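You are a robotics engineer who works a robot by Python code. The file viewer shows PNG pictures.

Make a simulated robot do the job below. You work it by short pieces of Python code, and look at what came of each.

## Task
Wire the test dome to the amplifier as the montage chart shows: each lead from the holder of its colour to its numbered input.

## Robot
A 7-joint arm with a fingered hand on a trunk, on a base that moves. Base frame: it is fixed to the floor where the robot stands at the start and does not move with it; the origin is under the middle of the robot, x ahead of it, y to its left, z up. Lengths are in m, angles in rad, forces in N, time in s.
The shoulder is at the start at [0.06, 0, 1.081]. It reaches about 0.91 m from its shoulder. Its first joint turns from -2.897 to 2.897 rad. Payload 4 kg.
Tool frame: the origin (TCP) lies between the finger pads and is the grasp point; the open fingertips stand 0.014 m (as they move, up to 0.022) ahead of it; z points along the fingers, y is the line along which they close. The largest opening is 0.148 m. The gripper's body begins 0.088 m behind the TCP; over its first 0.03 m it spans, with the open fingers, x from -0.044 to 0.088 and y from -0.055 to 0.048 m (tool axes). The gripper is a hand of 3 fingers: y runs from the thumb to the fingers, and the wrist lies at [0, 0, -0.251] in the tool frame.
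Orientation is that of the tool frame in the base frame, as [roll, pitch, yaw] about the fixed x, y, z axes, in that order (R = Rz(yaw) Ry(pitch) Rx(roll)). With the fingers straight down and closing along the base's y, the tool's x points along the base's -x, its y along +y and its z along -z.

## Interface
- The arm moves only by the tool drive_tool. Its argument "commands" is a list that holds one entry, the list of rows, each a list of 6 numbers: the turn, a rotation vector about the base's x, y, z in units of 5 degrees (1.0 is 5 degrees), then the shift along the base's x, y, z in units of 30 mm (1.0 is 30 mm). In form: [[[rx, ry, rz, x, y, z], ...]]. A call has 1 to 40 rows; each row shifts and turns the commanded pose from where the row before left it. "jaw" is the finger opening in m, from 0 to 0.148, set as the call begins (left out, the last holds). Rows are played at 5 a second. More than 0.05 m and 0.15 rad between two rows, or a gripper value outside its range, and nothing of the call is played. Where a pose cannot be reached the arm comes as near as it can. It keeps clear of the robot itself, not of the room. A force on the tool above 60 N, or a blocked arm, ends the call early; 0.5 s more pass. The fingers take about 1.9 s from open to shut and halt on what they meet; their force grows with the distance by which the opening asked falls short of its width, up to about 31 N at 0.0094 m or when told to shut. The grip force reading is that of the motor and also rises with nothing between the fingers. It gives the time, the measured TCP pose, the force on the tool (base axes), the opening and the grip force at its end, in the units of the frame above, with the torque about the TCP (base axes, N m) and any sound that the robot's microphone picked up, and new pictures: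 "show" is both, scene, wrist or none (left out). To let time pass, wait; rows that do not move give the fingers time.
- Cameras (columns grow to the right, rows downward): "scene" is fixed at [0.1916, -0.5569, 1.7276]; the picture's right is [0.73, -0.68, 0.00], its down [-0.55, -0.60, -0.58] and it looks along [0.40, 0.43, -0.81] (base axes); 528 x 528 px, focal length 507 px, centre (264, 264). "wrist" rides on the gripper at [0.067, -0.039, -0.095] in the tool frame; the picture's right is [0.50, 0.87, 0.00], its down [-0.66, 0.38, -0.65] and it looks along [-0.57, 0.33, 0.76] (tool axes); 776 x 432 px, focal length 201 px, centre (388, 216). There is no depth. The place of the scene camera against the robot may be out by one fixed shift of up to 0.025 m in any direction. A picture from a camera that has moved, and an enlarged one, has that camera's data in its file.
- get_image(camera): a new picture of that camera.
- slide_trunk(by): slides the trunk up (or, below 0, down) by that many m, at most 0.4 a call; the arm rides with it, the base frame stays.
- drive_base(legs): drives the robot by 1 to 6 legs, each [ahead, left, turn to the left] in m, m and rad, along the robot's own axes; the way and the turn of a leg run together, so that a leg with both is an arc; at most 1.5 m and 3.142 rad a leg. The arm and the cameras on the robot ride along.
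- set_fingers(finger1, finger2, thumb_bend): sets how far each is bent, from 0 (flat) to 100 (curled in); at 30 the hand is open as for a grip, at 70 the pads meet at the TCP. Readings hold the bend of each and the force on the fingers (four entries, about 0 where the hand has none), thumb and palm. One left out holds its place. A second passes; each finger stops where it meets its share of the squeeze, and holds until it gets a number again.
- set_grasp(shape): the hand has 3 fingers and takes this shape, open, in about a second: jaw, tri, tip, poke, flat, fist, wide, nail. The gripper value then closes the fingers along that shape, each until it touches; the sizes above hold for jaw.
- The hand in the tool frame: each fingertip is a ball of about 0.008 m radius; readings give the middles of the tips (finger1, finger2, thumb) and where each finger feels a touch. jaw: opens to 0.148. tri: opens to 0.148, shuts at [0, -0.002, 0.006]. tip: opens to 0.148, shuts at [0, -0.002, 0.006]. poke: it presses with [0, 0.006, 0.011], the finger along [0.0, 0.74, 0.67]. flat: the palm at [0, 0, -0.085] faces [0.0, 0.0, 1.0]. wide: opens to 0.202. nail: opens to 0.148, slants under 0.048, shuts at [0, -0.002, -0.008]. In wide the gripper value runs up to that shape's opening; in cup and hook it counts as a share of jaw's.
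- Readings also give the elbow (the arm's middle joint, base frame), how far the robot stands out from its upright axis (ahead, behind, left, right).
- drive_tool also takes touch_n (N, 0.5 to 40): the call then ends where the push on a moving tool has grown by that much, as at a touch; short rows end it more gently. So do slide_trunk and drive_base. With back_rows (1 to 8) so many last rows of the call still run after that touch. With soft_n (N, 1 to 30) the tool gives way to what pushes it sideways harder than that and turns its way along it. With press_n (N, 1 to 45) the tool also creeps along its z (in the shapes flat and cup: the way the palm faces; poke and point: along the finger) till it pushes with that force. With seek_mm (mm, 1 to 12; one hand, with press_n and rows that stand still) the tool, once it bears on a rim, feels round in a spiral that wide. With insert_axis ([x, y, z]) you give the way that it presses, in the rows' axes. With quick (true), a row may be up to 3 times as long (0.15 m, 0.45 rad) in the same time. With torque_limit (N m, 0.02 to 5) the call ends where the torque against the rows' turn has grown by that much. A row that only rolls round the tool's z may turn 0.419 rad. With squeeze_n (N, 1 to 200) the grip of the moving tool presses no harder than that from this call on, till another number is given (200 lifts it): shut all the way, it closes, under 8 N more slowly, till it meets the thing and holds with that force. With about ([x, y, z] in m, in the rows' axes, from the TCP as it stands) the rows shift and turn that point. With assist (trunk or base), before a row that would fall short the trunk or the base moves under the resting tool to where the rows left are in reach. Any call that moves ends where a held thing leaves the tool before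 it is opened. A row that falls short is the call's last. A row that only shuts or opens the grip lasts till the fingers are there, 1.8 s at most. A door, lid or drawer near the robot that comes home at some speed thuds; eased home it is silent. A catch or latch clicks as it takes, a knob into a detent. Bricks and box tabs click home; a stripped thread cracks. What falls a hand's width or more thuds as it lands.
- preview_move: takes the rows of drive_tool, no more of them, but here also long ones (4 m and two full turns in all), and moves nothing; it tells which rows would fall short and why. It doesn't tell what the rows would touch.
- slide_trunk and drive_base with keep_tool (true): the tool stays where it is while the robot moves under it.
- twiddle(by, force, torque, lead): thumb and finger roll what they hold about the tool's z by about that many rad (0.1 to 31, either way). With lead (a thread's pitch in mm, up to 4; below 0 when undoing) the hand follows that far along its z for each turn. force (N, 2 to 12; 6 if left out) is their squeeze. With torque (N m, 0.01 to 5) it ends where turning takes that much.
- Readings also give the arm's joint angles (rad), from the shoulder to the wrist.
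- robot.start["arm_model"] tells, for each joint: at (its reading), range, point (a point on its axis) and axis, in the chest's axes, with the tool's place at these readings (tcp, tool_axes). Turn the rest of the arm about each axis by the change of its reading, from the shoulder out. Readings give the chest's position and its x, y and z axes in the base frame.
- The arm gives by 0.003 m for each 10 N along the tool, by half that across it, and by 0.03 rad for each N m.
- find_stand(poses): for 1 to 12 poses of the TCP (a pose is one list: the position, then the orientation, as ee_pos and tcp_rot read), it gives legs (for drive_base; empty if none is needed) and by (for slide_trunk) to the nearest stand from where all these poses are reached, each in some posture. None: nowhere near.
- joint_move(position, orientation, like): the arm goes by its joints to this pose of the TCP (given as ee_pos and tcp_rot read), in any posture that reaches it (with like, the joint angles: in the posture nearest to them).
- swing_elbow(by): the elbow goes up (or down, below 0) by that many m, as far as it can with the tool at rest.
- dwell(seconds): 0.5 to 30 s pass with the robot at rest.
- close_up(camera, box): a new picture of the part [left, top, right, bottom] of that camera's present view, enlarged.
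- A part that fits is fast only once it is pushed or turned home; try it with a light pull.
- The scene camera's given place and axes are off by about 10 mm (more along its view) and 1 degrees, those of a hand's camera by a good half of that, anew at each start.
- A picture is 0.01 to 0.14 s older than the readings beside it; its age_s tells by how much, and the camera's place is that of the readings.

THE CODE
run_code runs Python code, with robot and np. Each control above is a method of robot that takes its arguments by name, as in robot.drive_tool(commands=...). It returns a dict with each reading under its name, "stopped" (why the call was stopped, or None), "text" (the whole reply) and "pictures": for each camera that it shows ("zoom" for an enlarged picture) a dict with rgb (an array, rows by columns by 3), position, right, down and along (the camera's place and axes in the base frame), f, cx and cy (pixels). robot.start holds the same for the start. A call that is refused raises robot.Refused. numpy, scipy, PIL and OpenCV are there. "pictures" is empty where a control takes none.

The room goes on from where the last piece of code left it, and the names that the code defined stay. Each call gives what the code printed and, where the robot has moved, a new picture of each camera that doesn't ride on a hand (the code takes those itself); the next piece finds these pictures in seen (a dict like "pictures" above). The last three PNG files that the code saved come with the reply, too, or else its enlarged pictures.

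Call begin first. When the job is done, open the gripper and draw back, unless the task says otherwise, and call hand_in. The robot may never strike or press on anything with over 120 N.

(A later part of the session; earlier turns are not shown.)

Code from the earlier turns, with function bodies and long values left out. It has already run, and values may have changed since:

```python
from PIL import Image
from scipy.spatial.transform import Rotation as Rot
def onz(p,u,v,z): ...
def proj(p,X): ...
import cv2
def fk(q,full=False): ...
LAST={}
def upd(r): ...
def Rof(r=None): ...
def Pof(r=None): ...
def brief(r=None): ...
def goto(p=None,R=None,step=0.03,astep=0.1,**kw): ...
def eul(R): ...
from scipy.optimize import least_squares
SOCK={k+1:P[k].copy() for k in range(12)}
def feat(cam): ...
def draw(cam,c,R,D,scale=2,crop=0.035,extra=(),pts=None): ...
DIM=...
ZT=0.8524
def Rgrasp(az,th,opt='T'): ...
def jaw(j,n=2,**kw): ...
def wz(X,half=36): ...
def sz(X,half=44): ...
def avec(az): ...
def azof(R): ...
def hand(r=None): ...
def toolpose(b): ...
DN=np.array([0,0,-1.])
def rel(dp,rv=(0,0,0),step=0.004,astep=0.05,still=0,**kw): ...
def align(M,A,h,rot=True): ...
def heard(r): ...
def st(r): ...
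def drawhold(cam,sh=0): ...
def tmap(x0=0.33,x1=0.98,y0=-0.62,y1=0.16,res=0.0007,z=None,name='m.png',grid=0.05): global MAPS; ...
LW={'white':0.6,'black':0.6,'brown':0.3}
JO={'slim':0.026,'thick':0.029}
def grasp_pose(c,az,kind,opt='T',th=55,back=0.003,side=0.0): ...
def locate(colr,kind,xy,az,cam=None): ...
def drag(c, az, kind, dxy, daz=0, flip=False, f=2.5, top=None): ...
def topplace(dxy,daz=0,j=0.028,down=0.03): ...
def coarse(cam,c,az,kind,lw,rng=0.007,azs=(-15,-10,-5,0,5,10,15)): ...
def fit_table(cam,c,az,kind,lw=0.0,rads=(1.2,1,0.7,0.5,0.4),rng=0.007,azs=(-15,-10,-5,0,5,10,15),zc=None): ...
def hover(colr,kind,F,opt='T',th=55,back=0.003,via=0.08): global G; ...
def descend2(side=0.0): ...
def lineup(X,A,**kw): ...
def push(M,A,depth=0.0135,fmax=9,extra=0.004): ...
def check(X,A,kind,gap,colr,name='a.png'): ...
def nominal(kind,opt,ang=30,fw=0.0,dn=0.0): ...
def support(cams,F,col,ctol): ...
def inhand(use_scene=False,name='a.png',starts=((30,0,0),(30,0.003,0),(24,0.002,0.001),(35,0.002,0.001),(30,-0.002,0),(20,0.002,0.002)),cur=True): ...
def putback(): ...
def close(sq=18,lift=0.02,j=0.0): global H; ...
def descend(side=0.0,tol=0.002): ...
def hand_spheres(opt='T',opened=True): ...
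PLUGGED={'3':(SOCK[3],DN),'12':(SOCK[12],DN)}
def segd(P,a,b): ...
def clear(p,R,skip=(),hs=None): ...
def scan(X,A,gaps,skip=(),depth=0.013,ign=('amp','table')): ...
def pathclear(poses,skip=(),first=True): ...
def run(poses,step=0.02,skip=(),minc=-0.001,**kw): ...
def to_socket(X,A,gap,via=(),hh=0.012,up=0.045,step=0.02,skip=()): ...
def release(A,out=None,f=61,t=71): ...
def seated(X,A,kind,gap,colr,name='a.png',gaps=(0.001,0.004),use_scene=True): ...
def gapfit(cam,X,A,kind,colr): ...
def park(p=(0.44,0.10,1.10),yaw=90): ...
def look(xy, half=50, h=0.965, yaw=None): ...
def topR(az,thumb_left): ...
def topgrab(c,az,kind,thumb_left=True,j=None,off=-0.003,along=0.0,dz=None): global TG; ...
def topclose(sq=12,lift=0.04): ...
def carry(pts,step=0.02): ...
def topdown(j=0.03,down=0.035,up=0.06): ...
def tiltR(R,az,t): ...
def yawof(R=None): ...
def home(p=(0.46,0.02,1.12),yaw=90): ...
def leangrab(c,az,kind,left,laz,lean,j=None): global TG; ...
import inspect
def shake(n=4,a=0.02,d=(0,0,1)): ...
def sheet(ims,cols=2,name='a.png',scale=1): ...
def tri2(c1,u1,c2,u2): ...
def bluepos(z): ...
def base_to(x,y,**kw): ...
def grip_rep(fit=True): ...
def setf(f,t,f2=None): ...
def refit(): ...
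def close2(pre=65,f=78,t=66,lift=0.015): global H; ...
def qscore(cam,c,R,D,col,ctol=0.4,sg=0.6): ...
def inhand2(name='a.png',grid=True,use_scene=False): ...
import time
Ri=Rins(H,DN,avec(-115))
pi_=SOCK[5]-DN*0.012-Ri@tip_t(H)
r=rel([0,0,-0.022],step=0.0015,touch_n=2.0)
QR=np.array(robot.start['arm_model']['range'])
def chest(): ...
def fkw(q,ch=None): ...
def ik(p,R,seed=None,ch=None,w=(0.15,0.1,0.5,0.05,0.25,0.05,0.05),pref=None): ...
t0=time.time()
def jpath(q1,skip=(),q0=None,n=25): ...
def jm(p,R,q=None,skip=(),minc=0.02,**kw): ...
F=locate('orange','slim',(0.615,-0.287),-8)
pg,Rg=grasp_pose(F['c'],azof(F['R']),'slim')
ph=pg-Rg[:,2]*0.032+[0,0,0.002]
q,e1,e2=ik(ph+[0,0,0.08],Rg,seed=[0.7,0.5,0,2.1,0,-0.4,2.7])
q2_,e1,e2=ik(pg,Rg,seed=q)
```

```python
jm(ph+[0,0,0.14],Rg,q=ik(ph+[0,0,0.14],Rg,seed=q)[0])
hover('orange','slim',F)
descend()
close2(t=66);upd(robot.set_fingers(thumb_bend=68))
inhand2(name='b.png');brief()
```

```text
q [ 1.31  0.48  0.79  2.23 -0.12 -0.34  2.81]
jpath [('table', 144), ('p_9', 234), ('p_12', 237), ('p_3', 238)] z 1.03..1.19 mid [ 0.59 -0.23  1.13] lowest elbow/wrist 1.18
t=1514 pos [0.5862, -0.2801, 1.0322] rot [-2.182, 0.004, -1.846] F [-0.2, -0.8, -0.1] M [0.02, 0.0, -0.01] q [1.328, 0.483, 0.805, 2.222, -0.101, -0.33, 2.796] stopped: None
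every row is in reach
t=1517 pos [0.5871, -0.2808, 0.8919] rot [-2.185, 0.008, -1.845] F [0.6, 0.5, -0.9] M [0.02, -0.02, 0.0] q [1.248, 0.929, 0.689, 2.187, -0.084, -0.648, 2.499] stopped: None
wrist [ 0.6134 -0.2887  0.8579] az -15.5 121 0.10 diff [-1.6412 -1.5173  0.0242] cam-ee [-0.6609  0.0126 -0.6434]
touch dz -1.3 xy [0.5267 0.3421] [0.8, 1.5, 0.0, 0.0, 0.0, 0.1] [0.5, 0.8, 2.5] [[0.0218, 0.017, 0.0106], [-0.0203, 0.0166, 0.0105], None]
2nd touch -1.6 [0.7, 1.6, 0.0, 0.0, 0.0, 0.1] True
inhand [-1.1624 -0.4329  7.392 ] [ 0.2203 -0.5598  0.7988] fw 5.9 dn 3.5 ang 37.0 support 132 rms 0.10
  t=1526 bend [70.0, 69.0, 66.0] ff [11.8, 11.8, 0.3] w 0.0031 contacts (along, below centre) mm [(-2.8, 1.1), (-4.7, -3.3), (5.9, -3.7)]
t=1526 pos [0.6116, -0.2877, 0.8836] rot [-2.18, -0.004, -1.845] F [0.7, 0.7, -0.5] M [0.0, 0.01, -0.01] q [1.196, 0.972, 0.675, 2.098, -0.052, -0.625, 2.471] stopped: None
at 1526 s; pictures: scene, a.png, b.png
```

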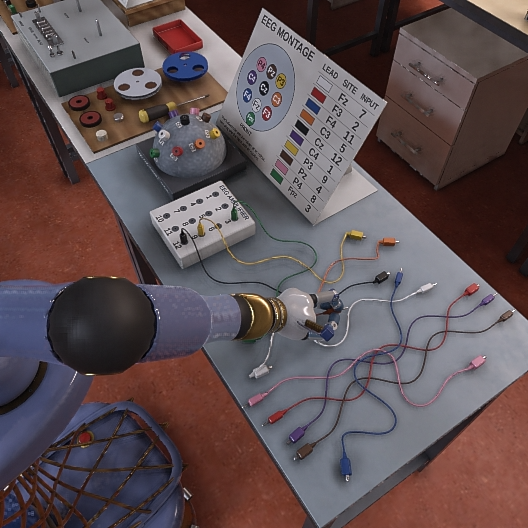

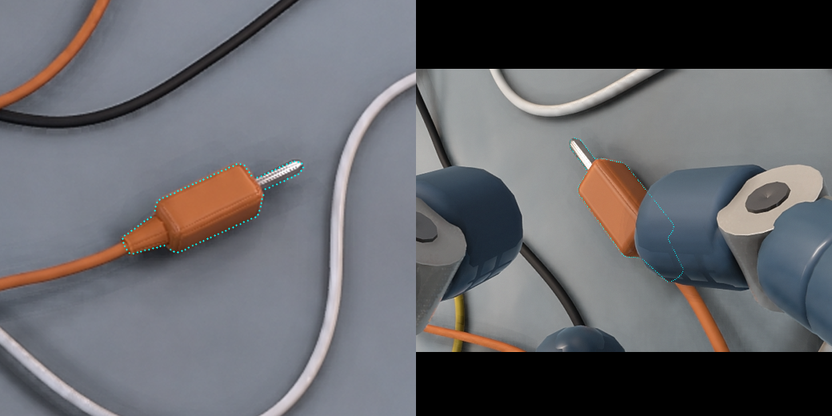

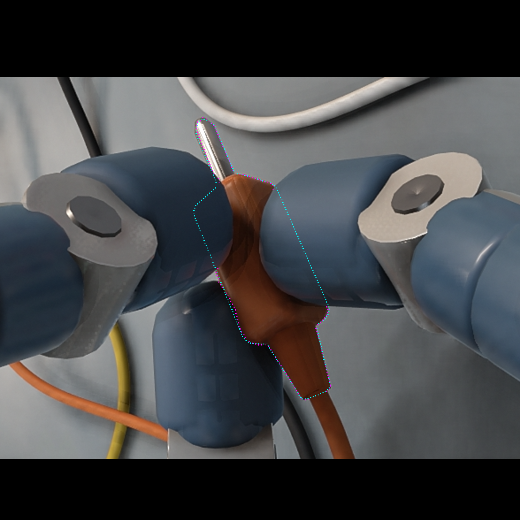

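```python
print(LAST['fingertips'])
r=upd(robot.set_fingers(thumb_bend=69));print(r['fingertips']);grip_rep(False)
r=upd(robot.dwell(seconds=3));print(r['fingertips']);inhand2(grid=False,name='b.png')
shake(3,0.03,d=(0,1,0));shake(3,0.03,d=(-1,0,0))
r=upd(robot.dwell(seconds=15));print(r['fingertips']);inhand2(grid=False)
```

```text
[[0.0084, 0.0042, 0.0039], [-0.0139, -0.0008, 0.0039], [0.0003, -0.013, 0.0049]]
[[0.0077, 0.0052, 0.0039], [-0.0139, -0.0008, 0.0039], [-0.0011, -0.0078, 0.0087]]
  t=1527 bend [70.0, 69.0, 70.0] ff [12.1, 11.4, 4.8] w 0.0013 contacts (along, below centre) mm [(-3.7, 1.9), (-5.0, -1.7), (4.0, -1.3)]
[[0.0077, 0.0052, 0.0039], [-0.0139, -0.0008, 0.0039], [-0.0011, -0.0078, 0.0087]]
inhand [-1.6714  1.0599  7.4458] [ 0.2655 -0.4828  0.8345] fw 5.3 dn 4.1 ang 33.4 support 65 rms 0.12
  t=1530 bend [70.0, 69.0, 70.0] ff [12.2, 11.4, 4.8] w 0.0013 contacts (along, below centre) mm [(-3.0, 2.3), (-5.0, -3.0), (3.7, -2.2)]
[[0.0077, 0.006, 0.0039], [-0.0139, -0.0008, 0.0039], [-0.0011, -0.0078, 0.0087]]
inhand [-1.9951  1.3778  8.039 ] [ 0.3234 -0.4904  0.8093] fw 5.2 dn 4.5 ang 36.0 support 56 rms 0.14
  t=1549 bend [70.0, 69.0, 70.0] ff [12.1, 11.5, 3.0] w 0.001 contacts (along, below centre) mm [(-2.7, 1.6), (-5.6, -3.5), (3.4, -1.8)]
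at 1549 s; pictures: scene, b.png, a.png
```

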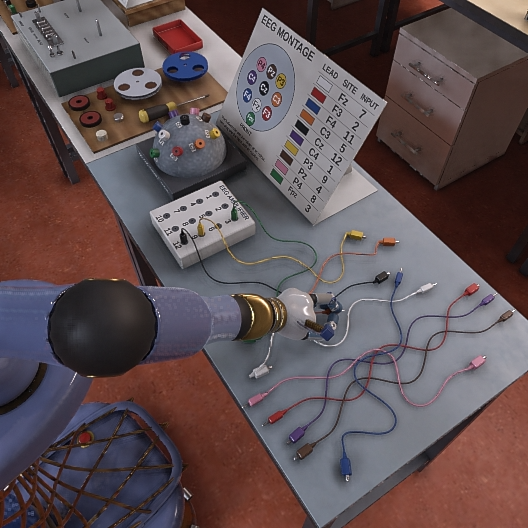

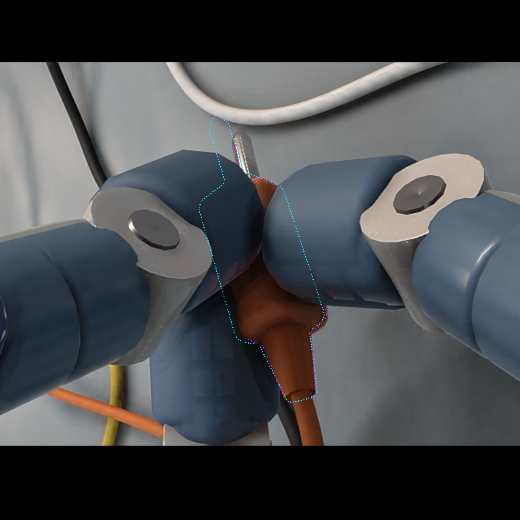

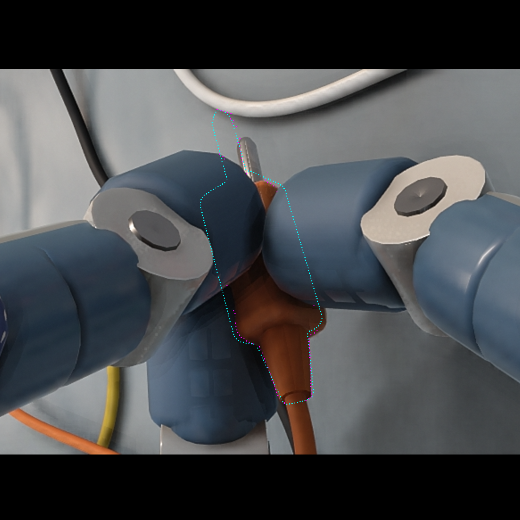

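```python
def again():
    r=rel([0,0,-0.024],step=0.0015,touch_n=2.0);rel([0,0,0.002])
    setf(61,60);rel([0,0,0.025],step=0.008);jaw(JO[G['kind']],3)
    pg,Rg=grasp_pose(G['F']['c'],azof(G['F']['R']),G['kind']);goto(pg-Rg[:,2]*0.032+[0,0,0.002],Rg,step=0.01)
    F=G['F'];z,b=wz(F['c'],45);pt,Rt=toolpose(b);F2=fit_table(z,F['c'],azof(F['R']),G['kind'],lw=LW.get(G['colr'],0),rng=0.007,azs=(-24,-16,-8,0,8,16,24));print('lies',F2['c'],azof(F2['R']),F2['n'],F2['rms'])
    G.update(F=F2,pt=pt,Rt=Rt);return draw(z,F2['c'],F2['R'],F2['D'],crop=0.05)
im=again()
descend()
jaw(0.018,3);r=rel([0,0,-0.005],step=0.001,touch_n=3.0);print('2nd touch %.1f'%((Pof()-G['pg'])[2]*1e3))
close(sq=16,j=0.004,lift=0.012);inhand2(name='b.png')
r=upd(robot.set_fingers(thumb_bend=67));print(r['fingertips']);inhand2(name='c.png')
sheet([im,Image.open('b.png'),Image.open('c.png')],3,'c.png')
```

```text
lies [ 0.6182 -0.286   0.8581] -32.0630437734837 166 0.1134898468490503
touch dz -1.1 xy [-1.685   0.1661] [0.9, 0.1, 0.0, 0.0, 0.1, 0.1] [-0.1, -0.6, 2.4] [[0.0203, 0.0165, 0.0106], None, None]
2nd touch -1.0
w 0.009 gf 15.2 bend [69.0, 69.0, 69.0] ff [13.4, 13.5, 0.0, 0.1, 7.3, 0.0] F [1.0, -1.2, 1.2] 
  tips [[0.0105, 0.0024, 0.0045], [-0.0113, 0.0027, 0.0044], [0.0, -0.0057, 0.002]] 
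  touch [[0.0048, 0.0019, 0.005], [-0.0065, 0.003, 0.0046], [-0.0001, -0.0007, 0.0054]]
w 0.009 gf 15.8 bend [69.0, 69.0, 69.0] ff [13.3, 13.5, 0.0, 0.0, 7.3, 0.0] F [-0.4, 0.2, -0.2] 
  tips [[0.0105, 0.0024, 0.0045], [-0.0113, 0.0027, 0.0044], [0.0, -0.0057, 0.002]] 
  touch [[0.0045, 0.0017, 0.0044], [-0.0065, 0.0035, 0.005], [0.0004, -0.0012, 0.0056]]
inhand [-1.021   1.989  10.9103] [-0.017  -0.5882  0.8085] fw 7.7 dn 8.0 ang 36.0 support 99 rms 0.09
  t=1567 bend [69.0, 69.0, 69.0] ff [13.3, 13.5, 7.3] w 0.009 contacts (along, below centre) mm [(-5.2, -4.1), (-5.6, -2.2), (-2.4, -5.7)]
[[0.0105, -0.0002, 0.0048], [-0.0122, -0.0004, 0.0041], [-0.0006, -0.0107, 0.0015]]
inhand [-0.5092 -1.5755 10.1241] [-0.0218 -0.612   0.7905] fw 9.0 dn 5.0 ang 37.8 support 105 rms 0.09
  t=1568 bend [70.0, 69.0, 66.0] ff [8.8, 8.7, 0.9] w 0.0003 contacts (along, below centre) mm [(-5.3, -2.5), (-5.7, -2.2), (-0.8, -5.2)]
at 1568 s; pictures: scene, b.png, c.png
```

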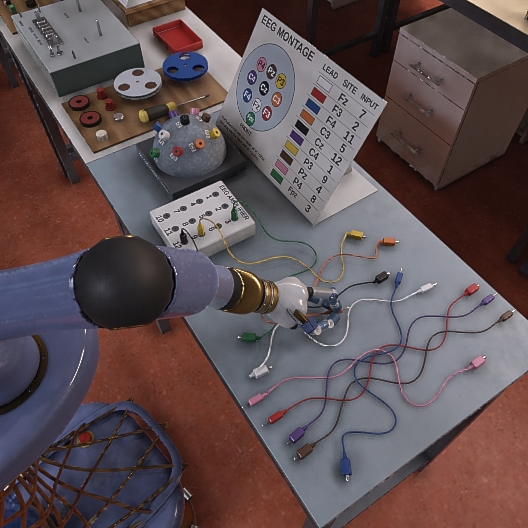

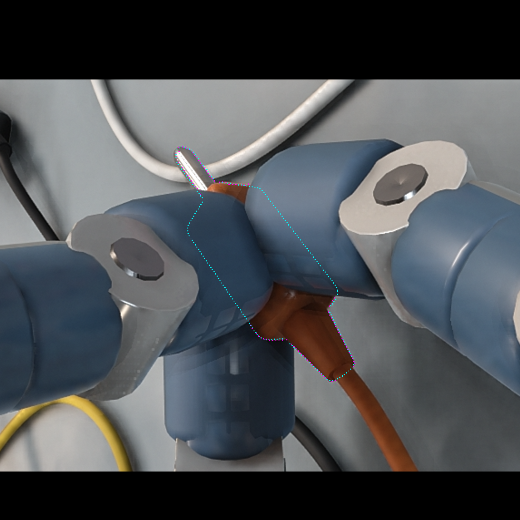

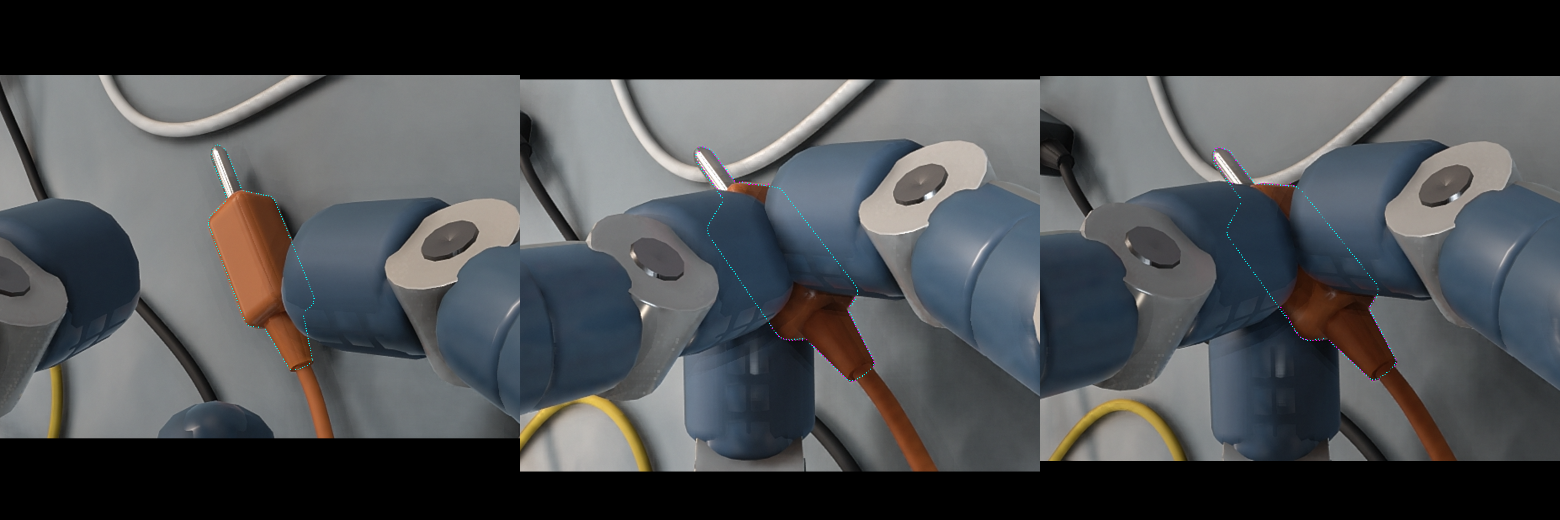

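```python
via=[(np.array((0.61,-0.27,0.95)),Rgrasp(-20,45)),(np.array((0.60,-0.20,1.0)),Rgrasp(0,20)),(np.array((0.60,-0.12,1.02)),Rgrasp(35,0)),(np.array((0.595,-0.04,1.03)),Rgrasp(60,-25))]
to_socket(SOCK[5],DN,avec(-115),via=via,step=0.02)
inhand2(name='b.png',grid=False)
```

```text
path [('table', 15, 0), ('p_3', 28, 5), ('p_9', 34, 5), ('amp', 34, 5)]
every row is in reach
path [('table', 15, 0), ('p_3', 54, 4), ('p_9', 57, 4), ('p_12', 78, 4)]
F [-0.2, 0.0, 0.1]
every row is in reach
path [('p_3', 28, 0), ('p_9', 34, 0), ('amp', 34, 0), ('h_orange', 54, 0)]
t=1579 pos [0.5933, 0.0598, 0.9445] rot [2.48, -0.026, -0.414] F [0.0, 0.2, 0.2] M [-0.02, 0.01, -0.02] q [-0.445, 0.993, -0.152, 1.138, -0.351, 1.489, 2.454] stopped: None
w 0.0002 gf 9.2 bend [70.0, 69.0, 66.0] ff [8.9, 8.7, 0.0, 0.0, 0.8, 0.0] F [0.0, 0.2, 0.2] 
  tips [[0.0105, -0.0002, 0.0048], [-0.0122, -0.0004, 0.0041], [-0.0006, -0.0107, 0.0015]] 
  touch [[0.0053, -0.0005, 0.0049], [-0.0063, 0.0005, 0.0043], [0.0022, -0.0052, 0.0054]]
inhand [-0.2709 -1.4512  9.997 ] [-0.0343 -0.6217  0.7825] fw 8.7 dn 5.1 ang 38.5 support 84 rms 0.10
  t=1579 bend [70.0, 69.0, 66.0] ff [8.9, 8.7, 0.8] w 0.0002 contacts (along, below centre) mm [(-4.8, -2.6), (-5.5, -1.8), (-1.4, -5.9)]
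at 1579 s; pictures: scene, b.png
```

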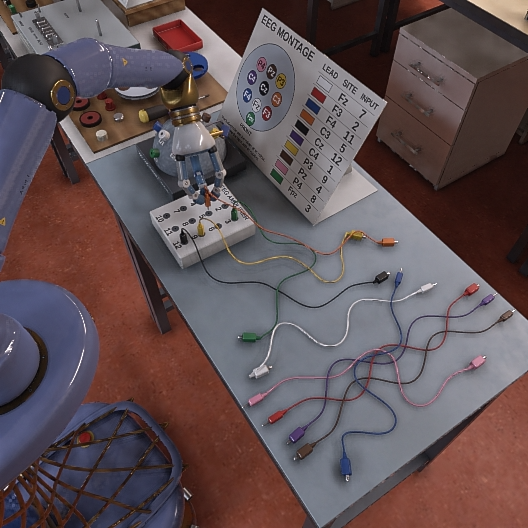

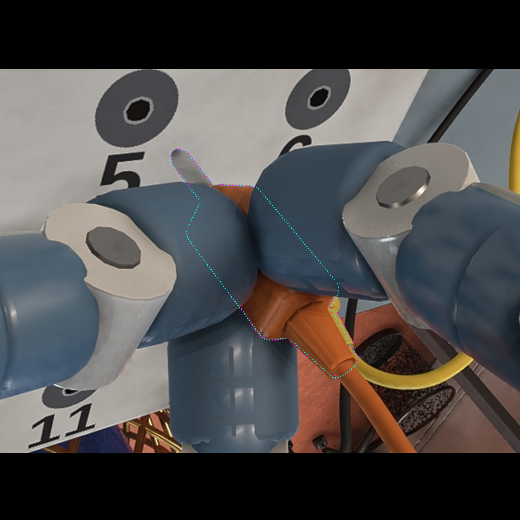

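```python
M=lineup(SOCK[5],DN)
```

```text
ring [(array([ 0.6811, -0.5942, -0.2891]), np.float32(102.03676)), (array([ 0.0425, -0.275 , -0.183 ]), np.float32(77.153915))] 
 h 12.6 lat [ 0.1047 -0.737   0.    ] tilt 0.5 inhand [-0.8412 -1.5103 10.8102] [-0.0321 -0.6097  0.7919] n [104, 141] rms 0.11
ring [(array([-0.1604,  0.0307,  0.1335]), np.float32(83.83443)), (array([ 0.0271, -0.2914, -0.2028]), np.float32(67.77082))] 
 h 3.1 lat [0.6995 0.2779 0.    ] tilt 0.3 inhand [-0.9141 -1.4699 10.9203] [-0.0309 -0.6116  0.7906] n [102, 147] rms 0.12
at 1580 s; pictures: scene, a.png
```

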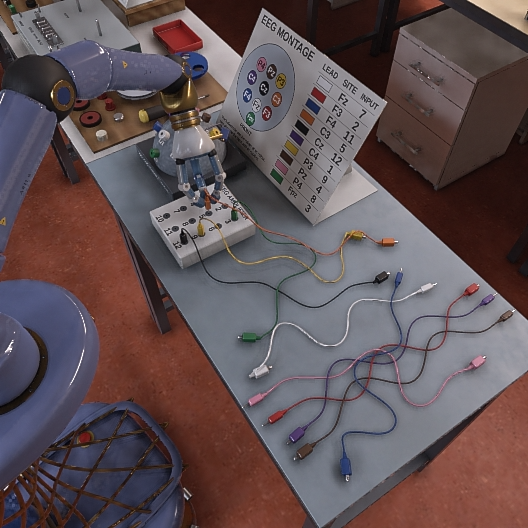

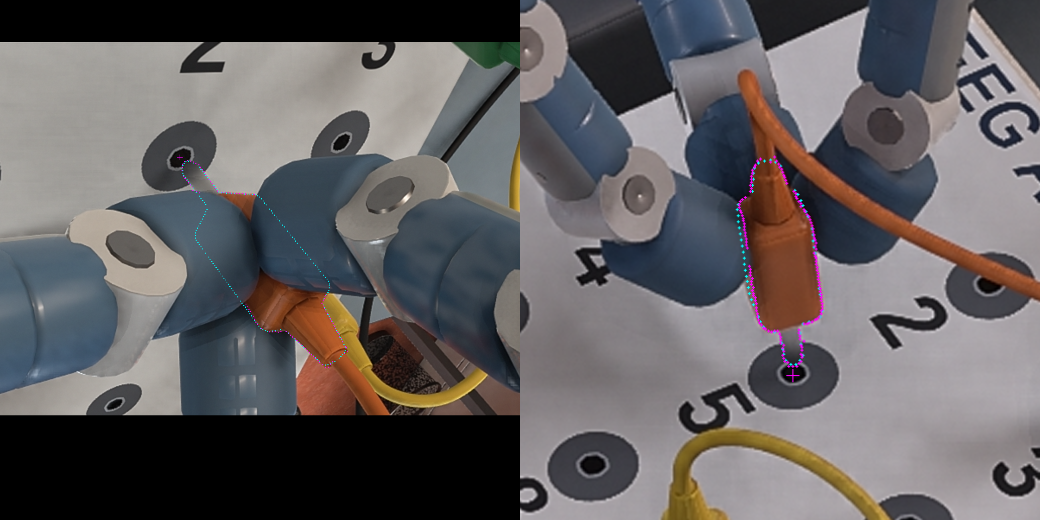

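```python
def spush(M,A,maxd=0.019,fmax=12,first=0.004,step=0.0015,after=0.0015,rim=(0.0025,5.0)):
    align(M,A,0.001,rot=False);p0=Pof()+A*0.001;r=rel([0,0,0],still=3);f0=np.array(r['mean force']);snap=False;cmd=-0.001
    while cmd<maxd:
        s=first if cmd<0 else step
        r=rel(A*s,step=0.001,still=3);cmd+=s;f=np.array(r['mean force'])-f0;fa=-(f@A);fl=np.linalg.norm(f+fa*A);d=(Pof()-p0)@A
        print('d %.1f fa %.1f fl %.1f'%(d*1e3,fa,fl),[r['finger forces'][i] for i in (0,1,4)],heard(r),r['stopped'] or '')
        if heard(r): snap=True;break
        if fa>fmax or r['stopped'] or (d<rim[0] and fa>rim[1]): break
    if snap and after:
        r=rel(A*after,step=0.001,still=3);f=np.array(r['mean force'])-f0;print('after d %.1f fa %.1f'%((Pof()-p0)@A*1e3,-(f@A)),heard(r))
    return snap
ok=spush(M,DN)
sheet([wz(SOCK[5]+[0,0,0.012],52)[0],sz(SOCK[5]+[0,0,0.012],44)],2,'a.png');hand()
```

```text
d 0.8 fa 1.1 fl 0.2 [9.0, 8.8, 0.8] [] 
d 3.7 fa 2.4 fl 0.3 [9.2, 9.0, 0.8] [] 
d 4.8 fa 1.9 fl 0.6 [9.5, 8.9, 0.9] [] 
d 6.2 fa 2.9 fl 0.8 [9.6, 9.0, 0.9] [] 
d 5.6 fa 3.9 fl 0.5 [9.6, 9.1, 0.8] [] 
d 7.8 fa 5.3 fl 0.5 [10.0, 9.5, 0.7] [] 
d 9.4 fa 6.7 fl 0.6 [10.2, 9.8, 0.6] [] 
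d 10.5 fa 6.6 fl 1.7 [10.7, 9.7, 0.8] [] 
d 14.3 fa 6.3 fl 1.0 [10.6, 9.7, 0.5] ['heard: snap'] 
after d 14.5 fa 8.3 []
w 0.0003 gf 10.6 bend [70.0, 69.0, 66.0] ff [11.0, 9.9, 0.0, 0.1, 0.4, 0.0] F [0.7, 0.7, 8.4] 
  tips [[0.0105, -0.0002, 0.0048], [-0.012, -0.0001, 0.0036], [-0.0002, -0.0105, 0.0015]] 
  touch [[0.0049, -0.0002, 0.0039], [-0.0071, 0.0013, 0.0034], [0.002, -0.005, 0.0059]]
at 1592 s; pictures: scene, a.png
```

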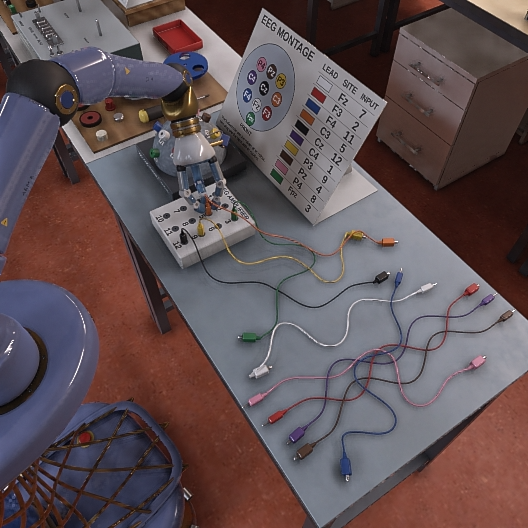

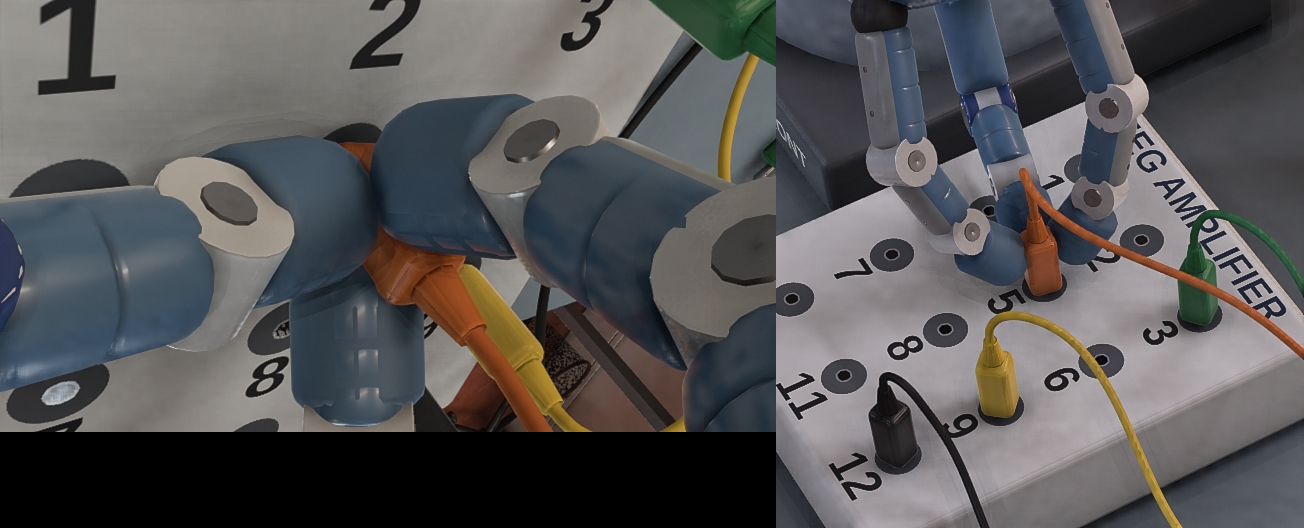

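```python
def release2(A,f=61,out=None,far=0.03):
    r=rel([0,0,0],still=3);fa=-(np.array(r['mean force'])@A)
    if fa>2: r=rel(-A*min(0.004,(fa-1)*0.00035),step=0.001,still=3)
    print('unloaded %.1f ->'%fa,r.get('mean force'),heard(r))
    r=upd(robot.set_fingers(finger1=f,finger2=f));print(r['finger forces'],r['wrist_force'],heard(r),r['fingertips'][2])
    d=-Rof()[:,2] if out is None else np.array(out)
    r=rel(d*0.012,step=0.003,touch_n=4);print(r['wrist_force'],r['stopped'],heard(r))
    if r['stopped']: raise Exception('caught')
    r=rel(d*(far-0.012)-A*0.005,step=0.005,touch_n=4);print(r['wrist_force'],r['stopped'],heard(r))
    if r['stopped']: raise Exception('caught')
release2(DN)
PLUGGED['5']=(SOCK[5],DN)
rel([0,0,0.07],step=0.012)
im=gapfit(sz(SOCK[5]+[0,0,0.012],44),SOCK[5],DN,'slim','orange')
home((0.42,0.06,1.15))
tmap(0.34,0.94,-0.58,0.14,0.0007)
sheet([im],1,'a.png',0.7)
```

```text
unloaded 8.1 -> [0.58, 1.78, 2.13] []
[0.1, 0.1, 0.0, 0.0, 0.4, 0.1] [0.7, 0.8, 0.5] [] [0.0001, -0.0103, 0.0002]
[-0.5, 0.3, -0.1] None []
[-1.0, 0.4, -0.4] None []
orange gap -0.2 score 0.63
t=1605 pos [0.4201, 0.0609, 1.1493] rot [3.138, -0.005, 1.575] F [-0.1, -0.1, -0.4] M [0.0, -0.03, 0.02] q [-0.192, -0.077, 0.03, 1.963, 0.005, 1.253, 0.232] stopped: None
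at 1605 s; pictures: scene, m.png, a.png
```

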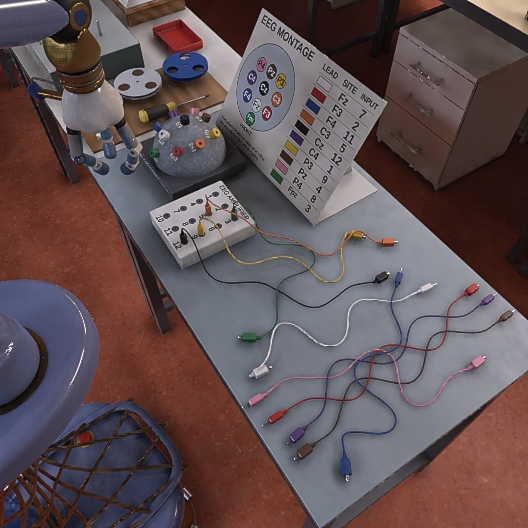

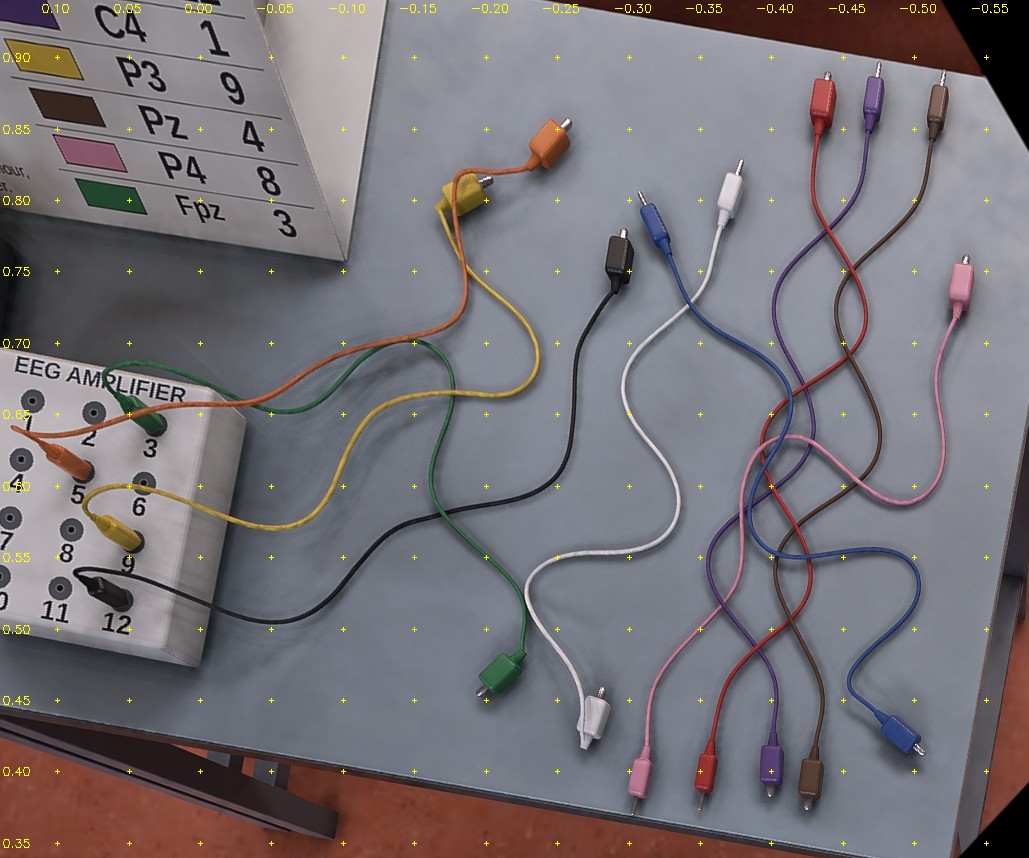

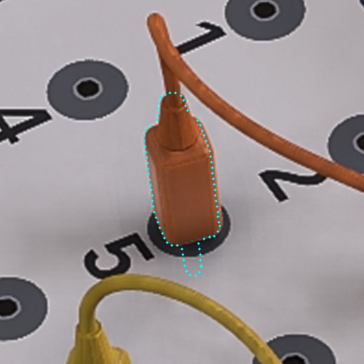

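```python
base_to(0.105,-0.20)
def topmove_grab(colr,kind,xy,az,thumb_left=True,dz=0.001,along=0.0,daz=0,lift=0.025,seed=None):
    F=locate(colr,kind,xy,az);c=F['c'];a=azof(F['R'])+daz
    R=topR(a,thumb_left);p=np.array([c[0],c[1],ZT+0.13]);jaw({'slim':0.026,'thick':0.031}[kind],1,squeeze_n=12)
    jm(p,R,seed=seed)
    topgrab(c,a,kind,thumb_left=thumb_left,dz=dz,along=along);z=topclose(lift=lift)
    sheet([F['im'],z],2,'a.png',0.7)
    if LAST['grip_width']<0.009 or min(LAST['finger forces'][i] for i in (0,1,4))<2: raise Exception('pinch')
    return F
F=topmove_grab('blue','slim',(0.783,-0.318),26,thumb_left=False)
```

```text
base [0.1049, -0.2035, 0.013] None [0.4851, -0.1265, 1.149]
located blue [ 0.7827 -0.3184  0.8579] az 26.4 162 0.16
q [ 0.2   1.02  0.01  0.78 -0.01  1.34 -2.21]
jpath [('table', 115), ('chart', 140), ('p_3', 228), ('p_9', 234)] z 0.98..1.15 mid [ 0.67 -0.19  1.11] lowest elbow/wrist 1.23
t=1610 pos [0.7827, -0.319, 0.9822] rot [3.14, -0.002, -2.677] F [0.9, 0.0, 0.4] M [0.01, 0.02, 0.01] q [0.225, 1.031, 0.068, 0.766, -0.059, 1.347, -2.197] stopped: None
every row is in reach
down [-0.1403  0.9474 -1.8   ] [0.0, 0.1, 0.0, 0.0, 0.0, 0.0] None
w 0.0158 gf 8.7 bend [69.0, 70.0, 65.0] ff [7.3, 4.3, 0.1, 0.0, 11.2, 0.0] F [0.1, 0.0, -0.8] 
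  tips [[0.0101, 0.0062, 0.0058], [-0.0081, 0.0042, 0.0044], [0.0005, -0.0184, 0.006]] 
  touch [[0.0067, 0.0021, 0.0048], [-0.0065, -0.0004, 0.0046], [-0.001, -0.0122, 0.0049]]
at 1620 s; pictures: scene, a.png
```

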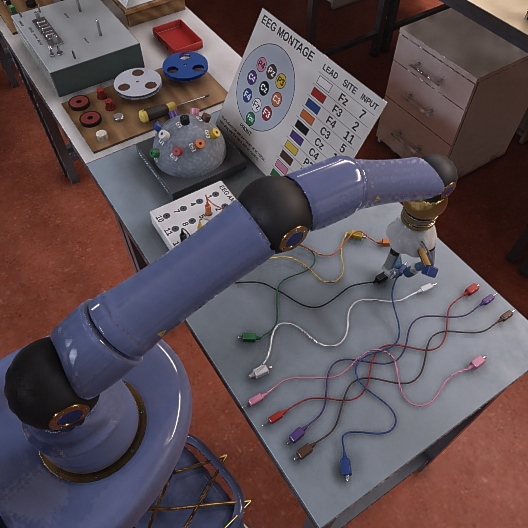

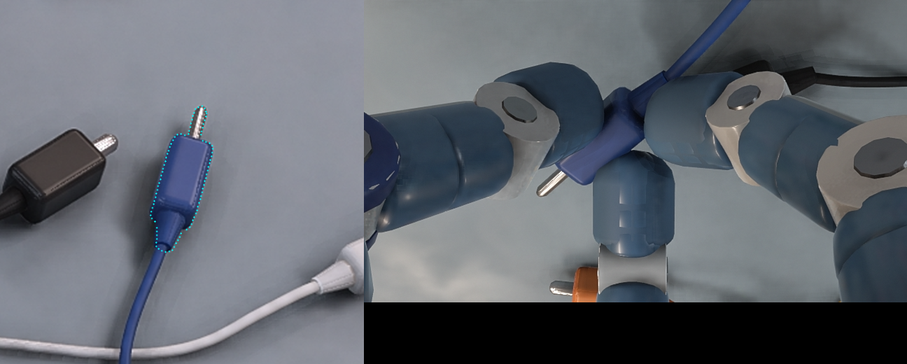

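```python
carry([(0.81,-0.318,0.892,26)],step=0.01)
topdown(j=0.028,down=0.04)
def pose_for_pick(F,kind,up=0.12):
    pg,Rg=grasp_pose(F['c'],azof(F['R']),kind);ph=pg-Rg[:,2]*0.032+[0,0,0.002]
    ch=chest();d=ch[1].T@(pg-Rg[:,2]*0.25-ch[0])-[0.06,0,0];q1=-np.arctan2(d[1],d[0]);return pg,Rg,ph+[0,0,up],q1
goto([0.66,-0.26,1.08],step=0.03)
F=locate('blue','slim',(0.81,-0.319),20);sheet([F['im'],sz(F['c'],60)],2,'a.png')
pg,Rg,p1,q1=pose_for_pick(F,'slim')
for s7 in (2.6,-2.6):
    q,e1,e2=ik(p1,Rg,seed=[q1,0.6,0,1.8,0,-0.3,s7]);print(q,e1,e2,ik(pg,Rg,seed=q))
```

```text
every row is in reach
path [('table', 25, 0), ('chart', 159, 0), ('amp', 290, 0), ('p_3', 316, 0)]
placed at [0.8118, -0.3183, 0.8744] True [5.8, 8.3, 0.0, 0.1, 7.6, 0.2]
located blue [ 0.8139 -0.3232  0.8579] az 14.3 95 0.18
[ 1.1067  0.873   0.9573  1.834  -0.0847 -0.0352  2.3525] 6.301039646413134e-06 0.00010121874330174445 (array([ 0.8776,  1.1364,  0.6839,  1.6884, -0.6226, -0.2515,  2.8058]), 6.920561392392561e-06, 0.00012684397431717186)
[ 0.3818  0.6187 -0.0413  1.8341 -1.2921 -0.5594 -2.2874] 4.355608516994296e-06 6.634403000603574e-05 (array([ 0.3677,  0.9791, -0.0175,  1.6884, -0.9578, -0.6269, -2.6569]), 2.596208984062978e-06, 4.210046165258692e-05)
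at 1632 s; pictures: scene, a.png
```

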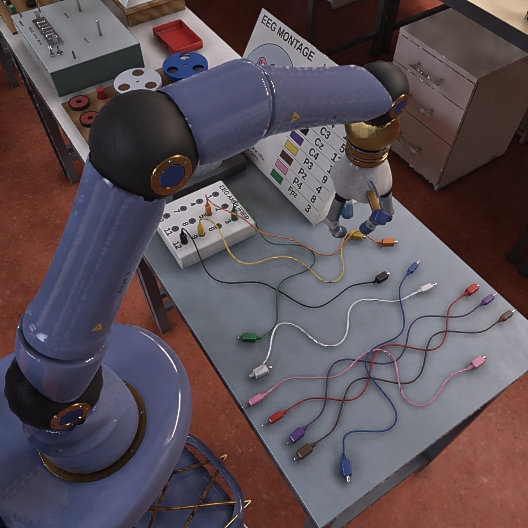

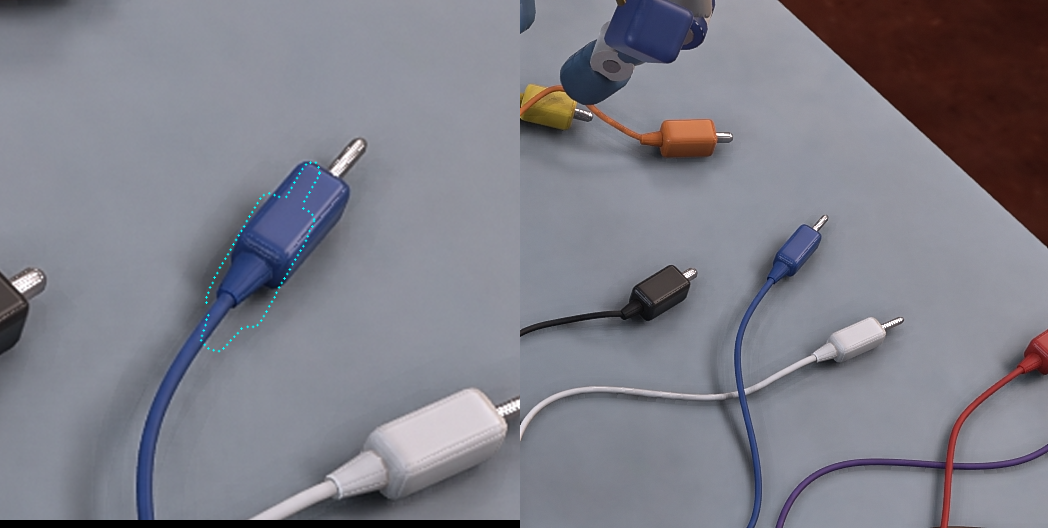

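```python
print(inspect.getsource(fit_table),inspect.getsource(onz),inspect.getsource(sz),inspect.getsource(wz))
SCOL={}
pts={'orange':(0.84,-0.245),'black':(0.759,-0.294),'white':(0.805,-0.372),'red':(0.868,-0.435),'purple':(0.872,-0.47),'brown':(0.865,-0.516),'pink':(0.74,-0.533),'green':(0.468,-0.212),'blue':(0.427,-0.49),'yellow':(0.80,-0.187)}
for k,xy in pts.items():
    X=np.array([xy[0],xy[1],ZT+0.008]);z=sz(X,44);u,v=proj(z,X).astype(int);SCOL[k]=np.median(feat(z)[v-8:v+8,u-8:u+8].reshape(-1,4),0);print(k,SCOL[k].round(2))
print('table',feat(z)[20,20].round(2))
```

```text
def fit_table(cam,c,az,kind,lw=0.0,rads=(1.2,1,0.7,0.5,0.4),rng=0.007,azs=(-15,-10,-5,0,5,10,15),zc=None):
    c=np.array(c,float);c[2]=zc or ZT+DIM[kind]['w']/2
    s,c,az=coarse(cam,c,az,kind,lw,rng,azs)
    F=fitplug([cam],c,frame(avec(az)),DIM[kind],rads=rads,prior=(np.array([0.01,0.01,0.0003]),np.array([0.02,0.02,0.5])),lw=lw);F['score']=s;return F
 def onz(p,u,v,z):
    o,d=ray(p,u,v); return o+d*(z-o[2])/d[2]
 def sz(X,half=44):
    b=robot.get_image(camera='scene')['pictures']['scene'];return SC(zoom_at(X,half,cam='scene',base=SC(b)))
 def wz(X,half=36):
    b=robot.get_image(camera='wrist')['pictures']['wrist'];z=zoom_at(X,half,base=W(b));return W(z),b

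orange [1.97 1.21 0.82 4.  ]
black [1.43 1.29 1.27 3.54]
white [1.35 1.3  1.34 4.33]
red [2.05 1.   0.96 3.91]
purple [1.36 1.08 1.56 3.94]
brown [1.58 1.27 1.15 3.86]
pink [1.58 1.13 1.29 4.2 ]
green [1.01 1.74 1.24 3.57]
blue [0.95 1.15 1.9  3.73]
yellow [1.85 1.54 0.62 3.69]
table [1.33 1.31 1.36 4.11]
at 1632 s; pictures: 1869_zoom.png, 1871_zoom.png, 1873_zoom.png
```

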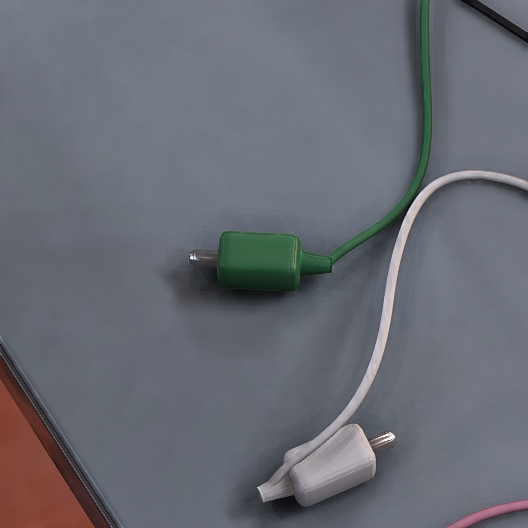

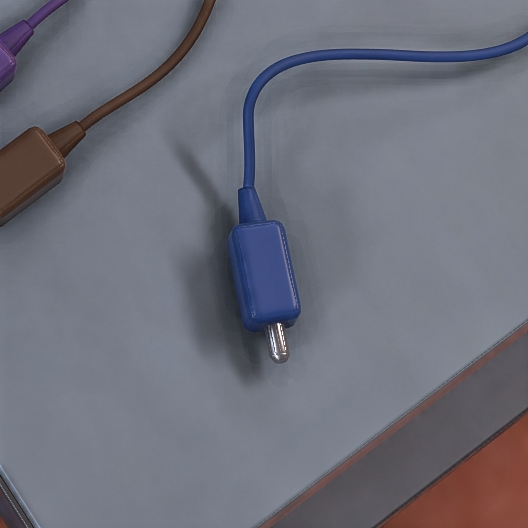

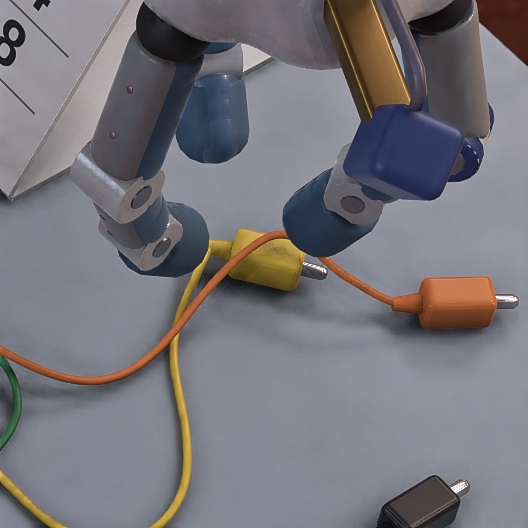

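```python
def blob(colr,kind,xy,cam=None):
    zc=ZT+DIM[kind]['w']/2;X=np.array([xy[0],xy[1],zc]);z=cam or sz(X,44);f_=feat(z);tb=np.median(f_.reshape(-1,4),0);c=SCOL[colr]
    if colr=='black': m=(f_[...,3]<tb[3]-0.3)&(np.linalg.norm(f_[...,:3]-c[:3],axis=2)<0.2)
    elif colr=='white': m=(f_[...,3]>tb[3]+0.06)&(np.linalg.norm(f_[...,:3]-c[:3],axis=2)<0.12)
    else: m=np.linalg.norm(f_[...,:3]-c[:3],axis=2)<0.55*np.linalg.norm(tb[:3]-c[:3])
    ppm=z['f']/((X-z['position'])@z['along'])*1e-3;k=int(7*ppm)|1
    m=cv2.morphologyEx(cv2.morphologyEx(m.astype(np.uint8),cv2.MORPH_CLOSE,np.ones((3,3),np.uint8)),cv2.MORPH_OPEN,cv2.getStructuringElement(cv2.MORPH_ELLIPSE,(k,k)))
    n,lab,stt,cen=cv2.connectedComponentsWithStats(m)
    if n<2: return X,z
    u0=proj(z,X);i=1+np.argmin(np.linalg.norm(cen[1:]-u0,axis=1));return onz(z,cen[i][0],cen[i][1],zc),z
def locate(colr,kind,xy,az,cam=None):
    c,cam=blob(colr,kind,xy,cam)
    F=fit_table(cam,c,az,kind,lw=LW.get(colr,0),rng=0.004,azs=tuple(range(-36,37,6)));print('located',colr,F['c'],'az %.1f'%azof(F['R']),F['n'],'%.2f'%F['rms'])
    F['im']=draw(cam,F['c'],F['R'],F['D'],crop=0.05);return F
def grasp2(kind,side=0.0,tol=0.002,lift=0.012,t=None):
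    descend(side,tol)
    jaw({'slim':0.018,'thick':0.022}[kind],3);rel([0,0,-0.004],step=0.001,touch_n=3.0)
    close(sq=20,j={'slim':0.004,'thick':0.005}[kind],lift=lift)
    r=upd(robot.set_fingers(thumb_bend=t or {'slim':67,'thick':66}[kind]))
    inhand2(name='b.png')
F=locate('blue','slim',(0.82,-0.322),10)
pg,Rg,p1,q1=pose_for_pick(F,'slim')
jm(p1,Rg,seed=[q1+0.4,0.8,0.6,1.8,0,-0.1,2.5])
hover('blue','slim',F)
grasp2('slim');brief()
```

```text
located blue [ 0.824  -0.3223  0.8579] az 4.1 177 0.15
q [ 0.83  0.7   0.65  1.88 -0.2  -0.21  2.81]
jpath [('table', 113), ('chart', 170), ('p_3', 254), ('amp', 257)] z 0.99..1.08 mid [ 0.74 -0.3   1.  ] lowest elbow/wrist 1.16
t=1637 pos [0.7947, -0.3242, 1.0113] rot [-2.183, -0.004, -1.496] F [0.7, 0.0, -0.5] M [0.01, 0.0, 0.03] q [0.84, 0.705, 0.668, 1.88, -0.164, -0.204, 2.761] stopped: None
every row is in reach
t=1639 pos [0.7944, -0.3245, 0.8944] rot [-2.176, 0.003, -1.502] F [0.3, 0.5, 1.4] M [0.0, 0.01, -0.05] q [0.831, 1.014, 0.651, 1.848, -0.115, -0.419, 2.531] stopped: None
wrist [ 0.8264 -0.3231  0.858 ] az 5.5 121 0.11 diff [ 2.3984 -0.8304  0.0416] cam-ee [ 0.4934  0.1108 -0.2557]
touch dz 4.3 xy [-0.6154 -0.9316] [2.5, 0.0, 0.0, 0.0, 0.0, 0.0] [-0.2, 0.8, 2.1] [[0.0403, 0.028, -0.0153], None, None]
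Traceback (most recent call last):
  File "code174", line 25, in <module>
    grasp2('slim');brief()
    ~~~~~~^^^^^^^^
  File "code174", line 16, in grasp2
    descend(side,tol)
    ~~~~~~~^^^^^^^^^^
  File "code67", line 9, in descend
    z,b=wz(F['c'],60);sheet([z,sz(F['c'])],2,'a.png');raise Exception('high touch')
                                                      ^^^^^^^^^^^^^^^^^^^^^^^^^^^^^
Exception: high touch
at 1642 s; pictures: scene, a.png
```

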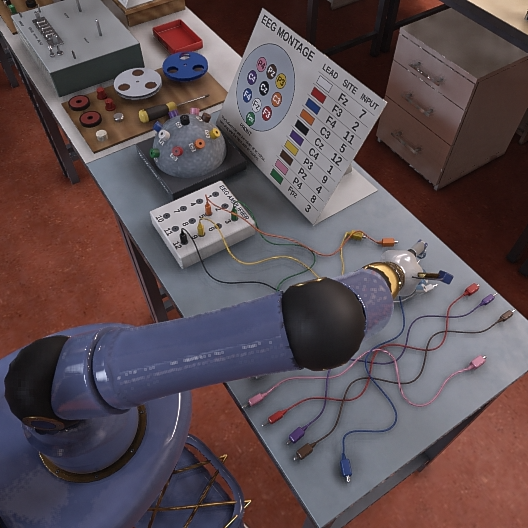

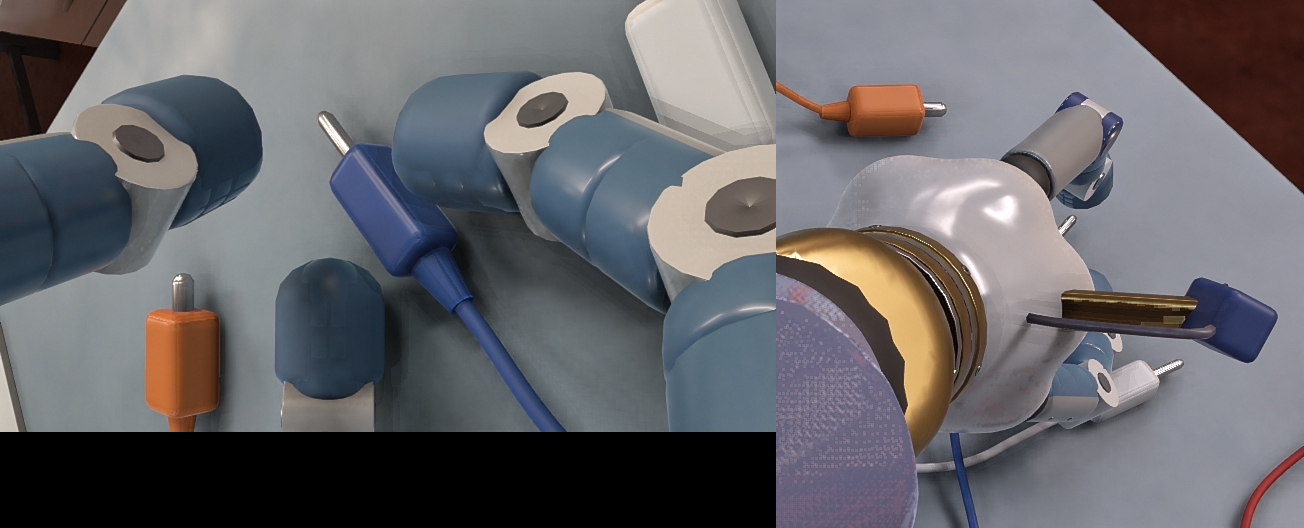

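```python
rel([0,0,0.006]);jaw(0.018,4)
def finish_grasp(kind,lift=0.012,t=None):
    close(sq=20,j={'slim':0.004,'thick':0.005}[kind],lift=lift)
    r=upd(robot.set_fingers(thumb_bend=t or {'slim':67,'thick':66}[kind]))
    inhand2(name='b.png')
rel(avec(95)*0.001)
r=rel([0,0,-0.014],step=0.0012,touch_n=3.0);print((Pof()-G['pg'])*1e3,r['finger forces'],r.get('touch'))
sheet([wz(G['F']['c'],60)[0]],1,'a.png')
```

```text
[-1.5154  0.1684 -0.4308] [0.0, 1.1, 0.1, 0.0, 0.0, 0.0] [None, [-0.0384, 0.0314, -0.0344], None]
at 1647 s; pictures: scene, a.png
```

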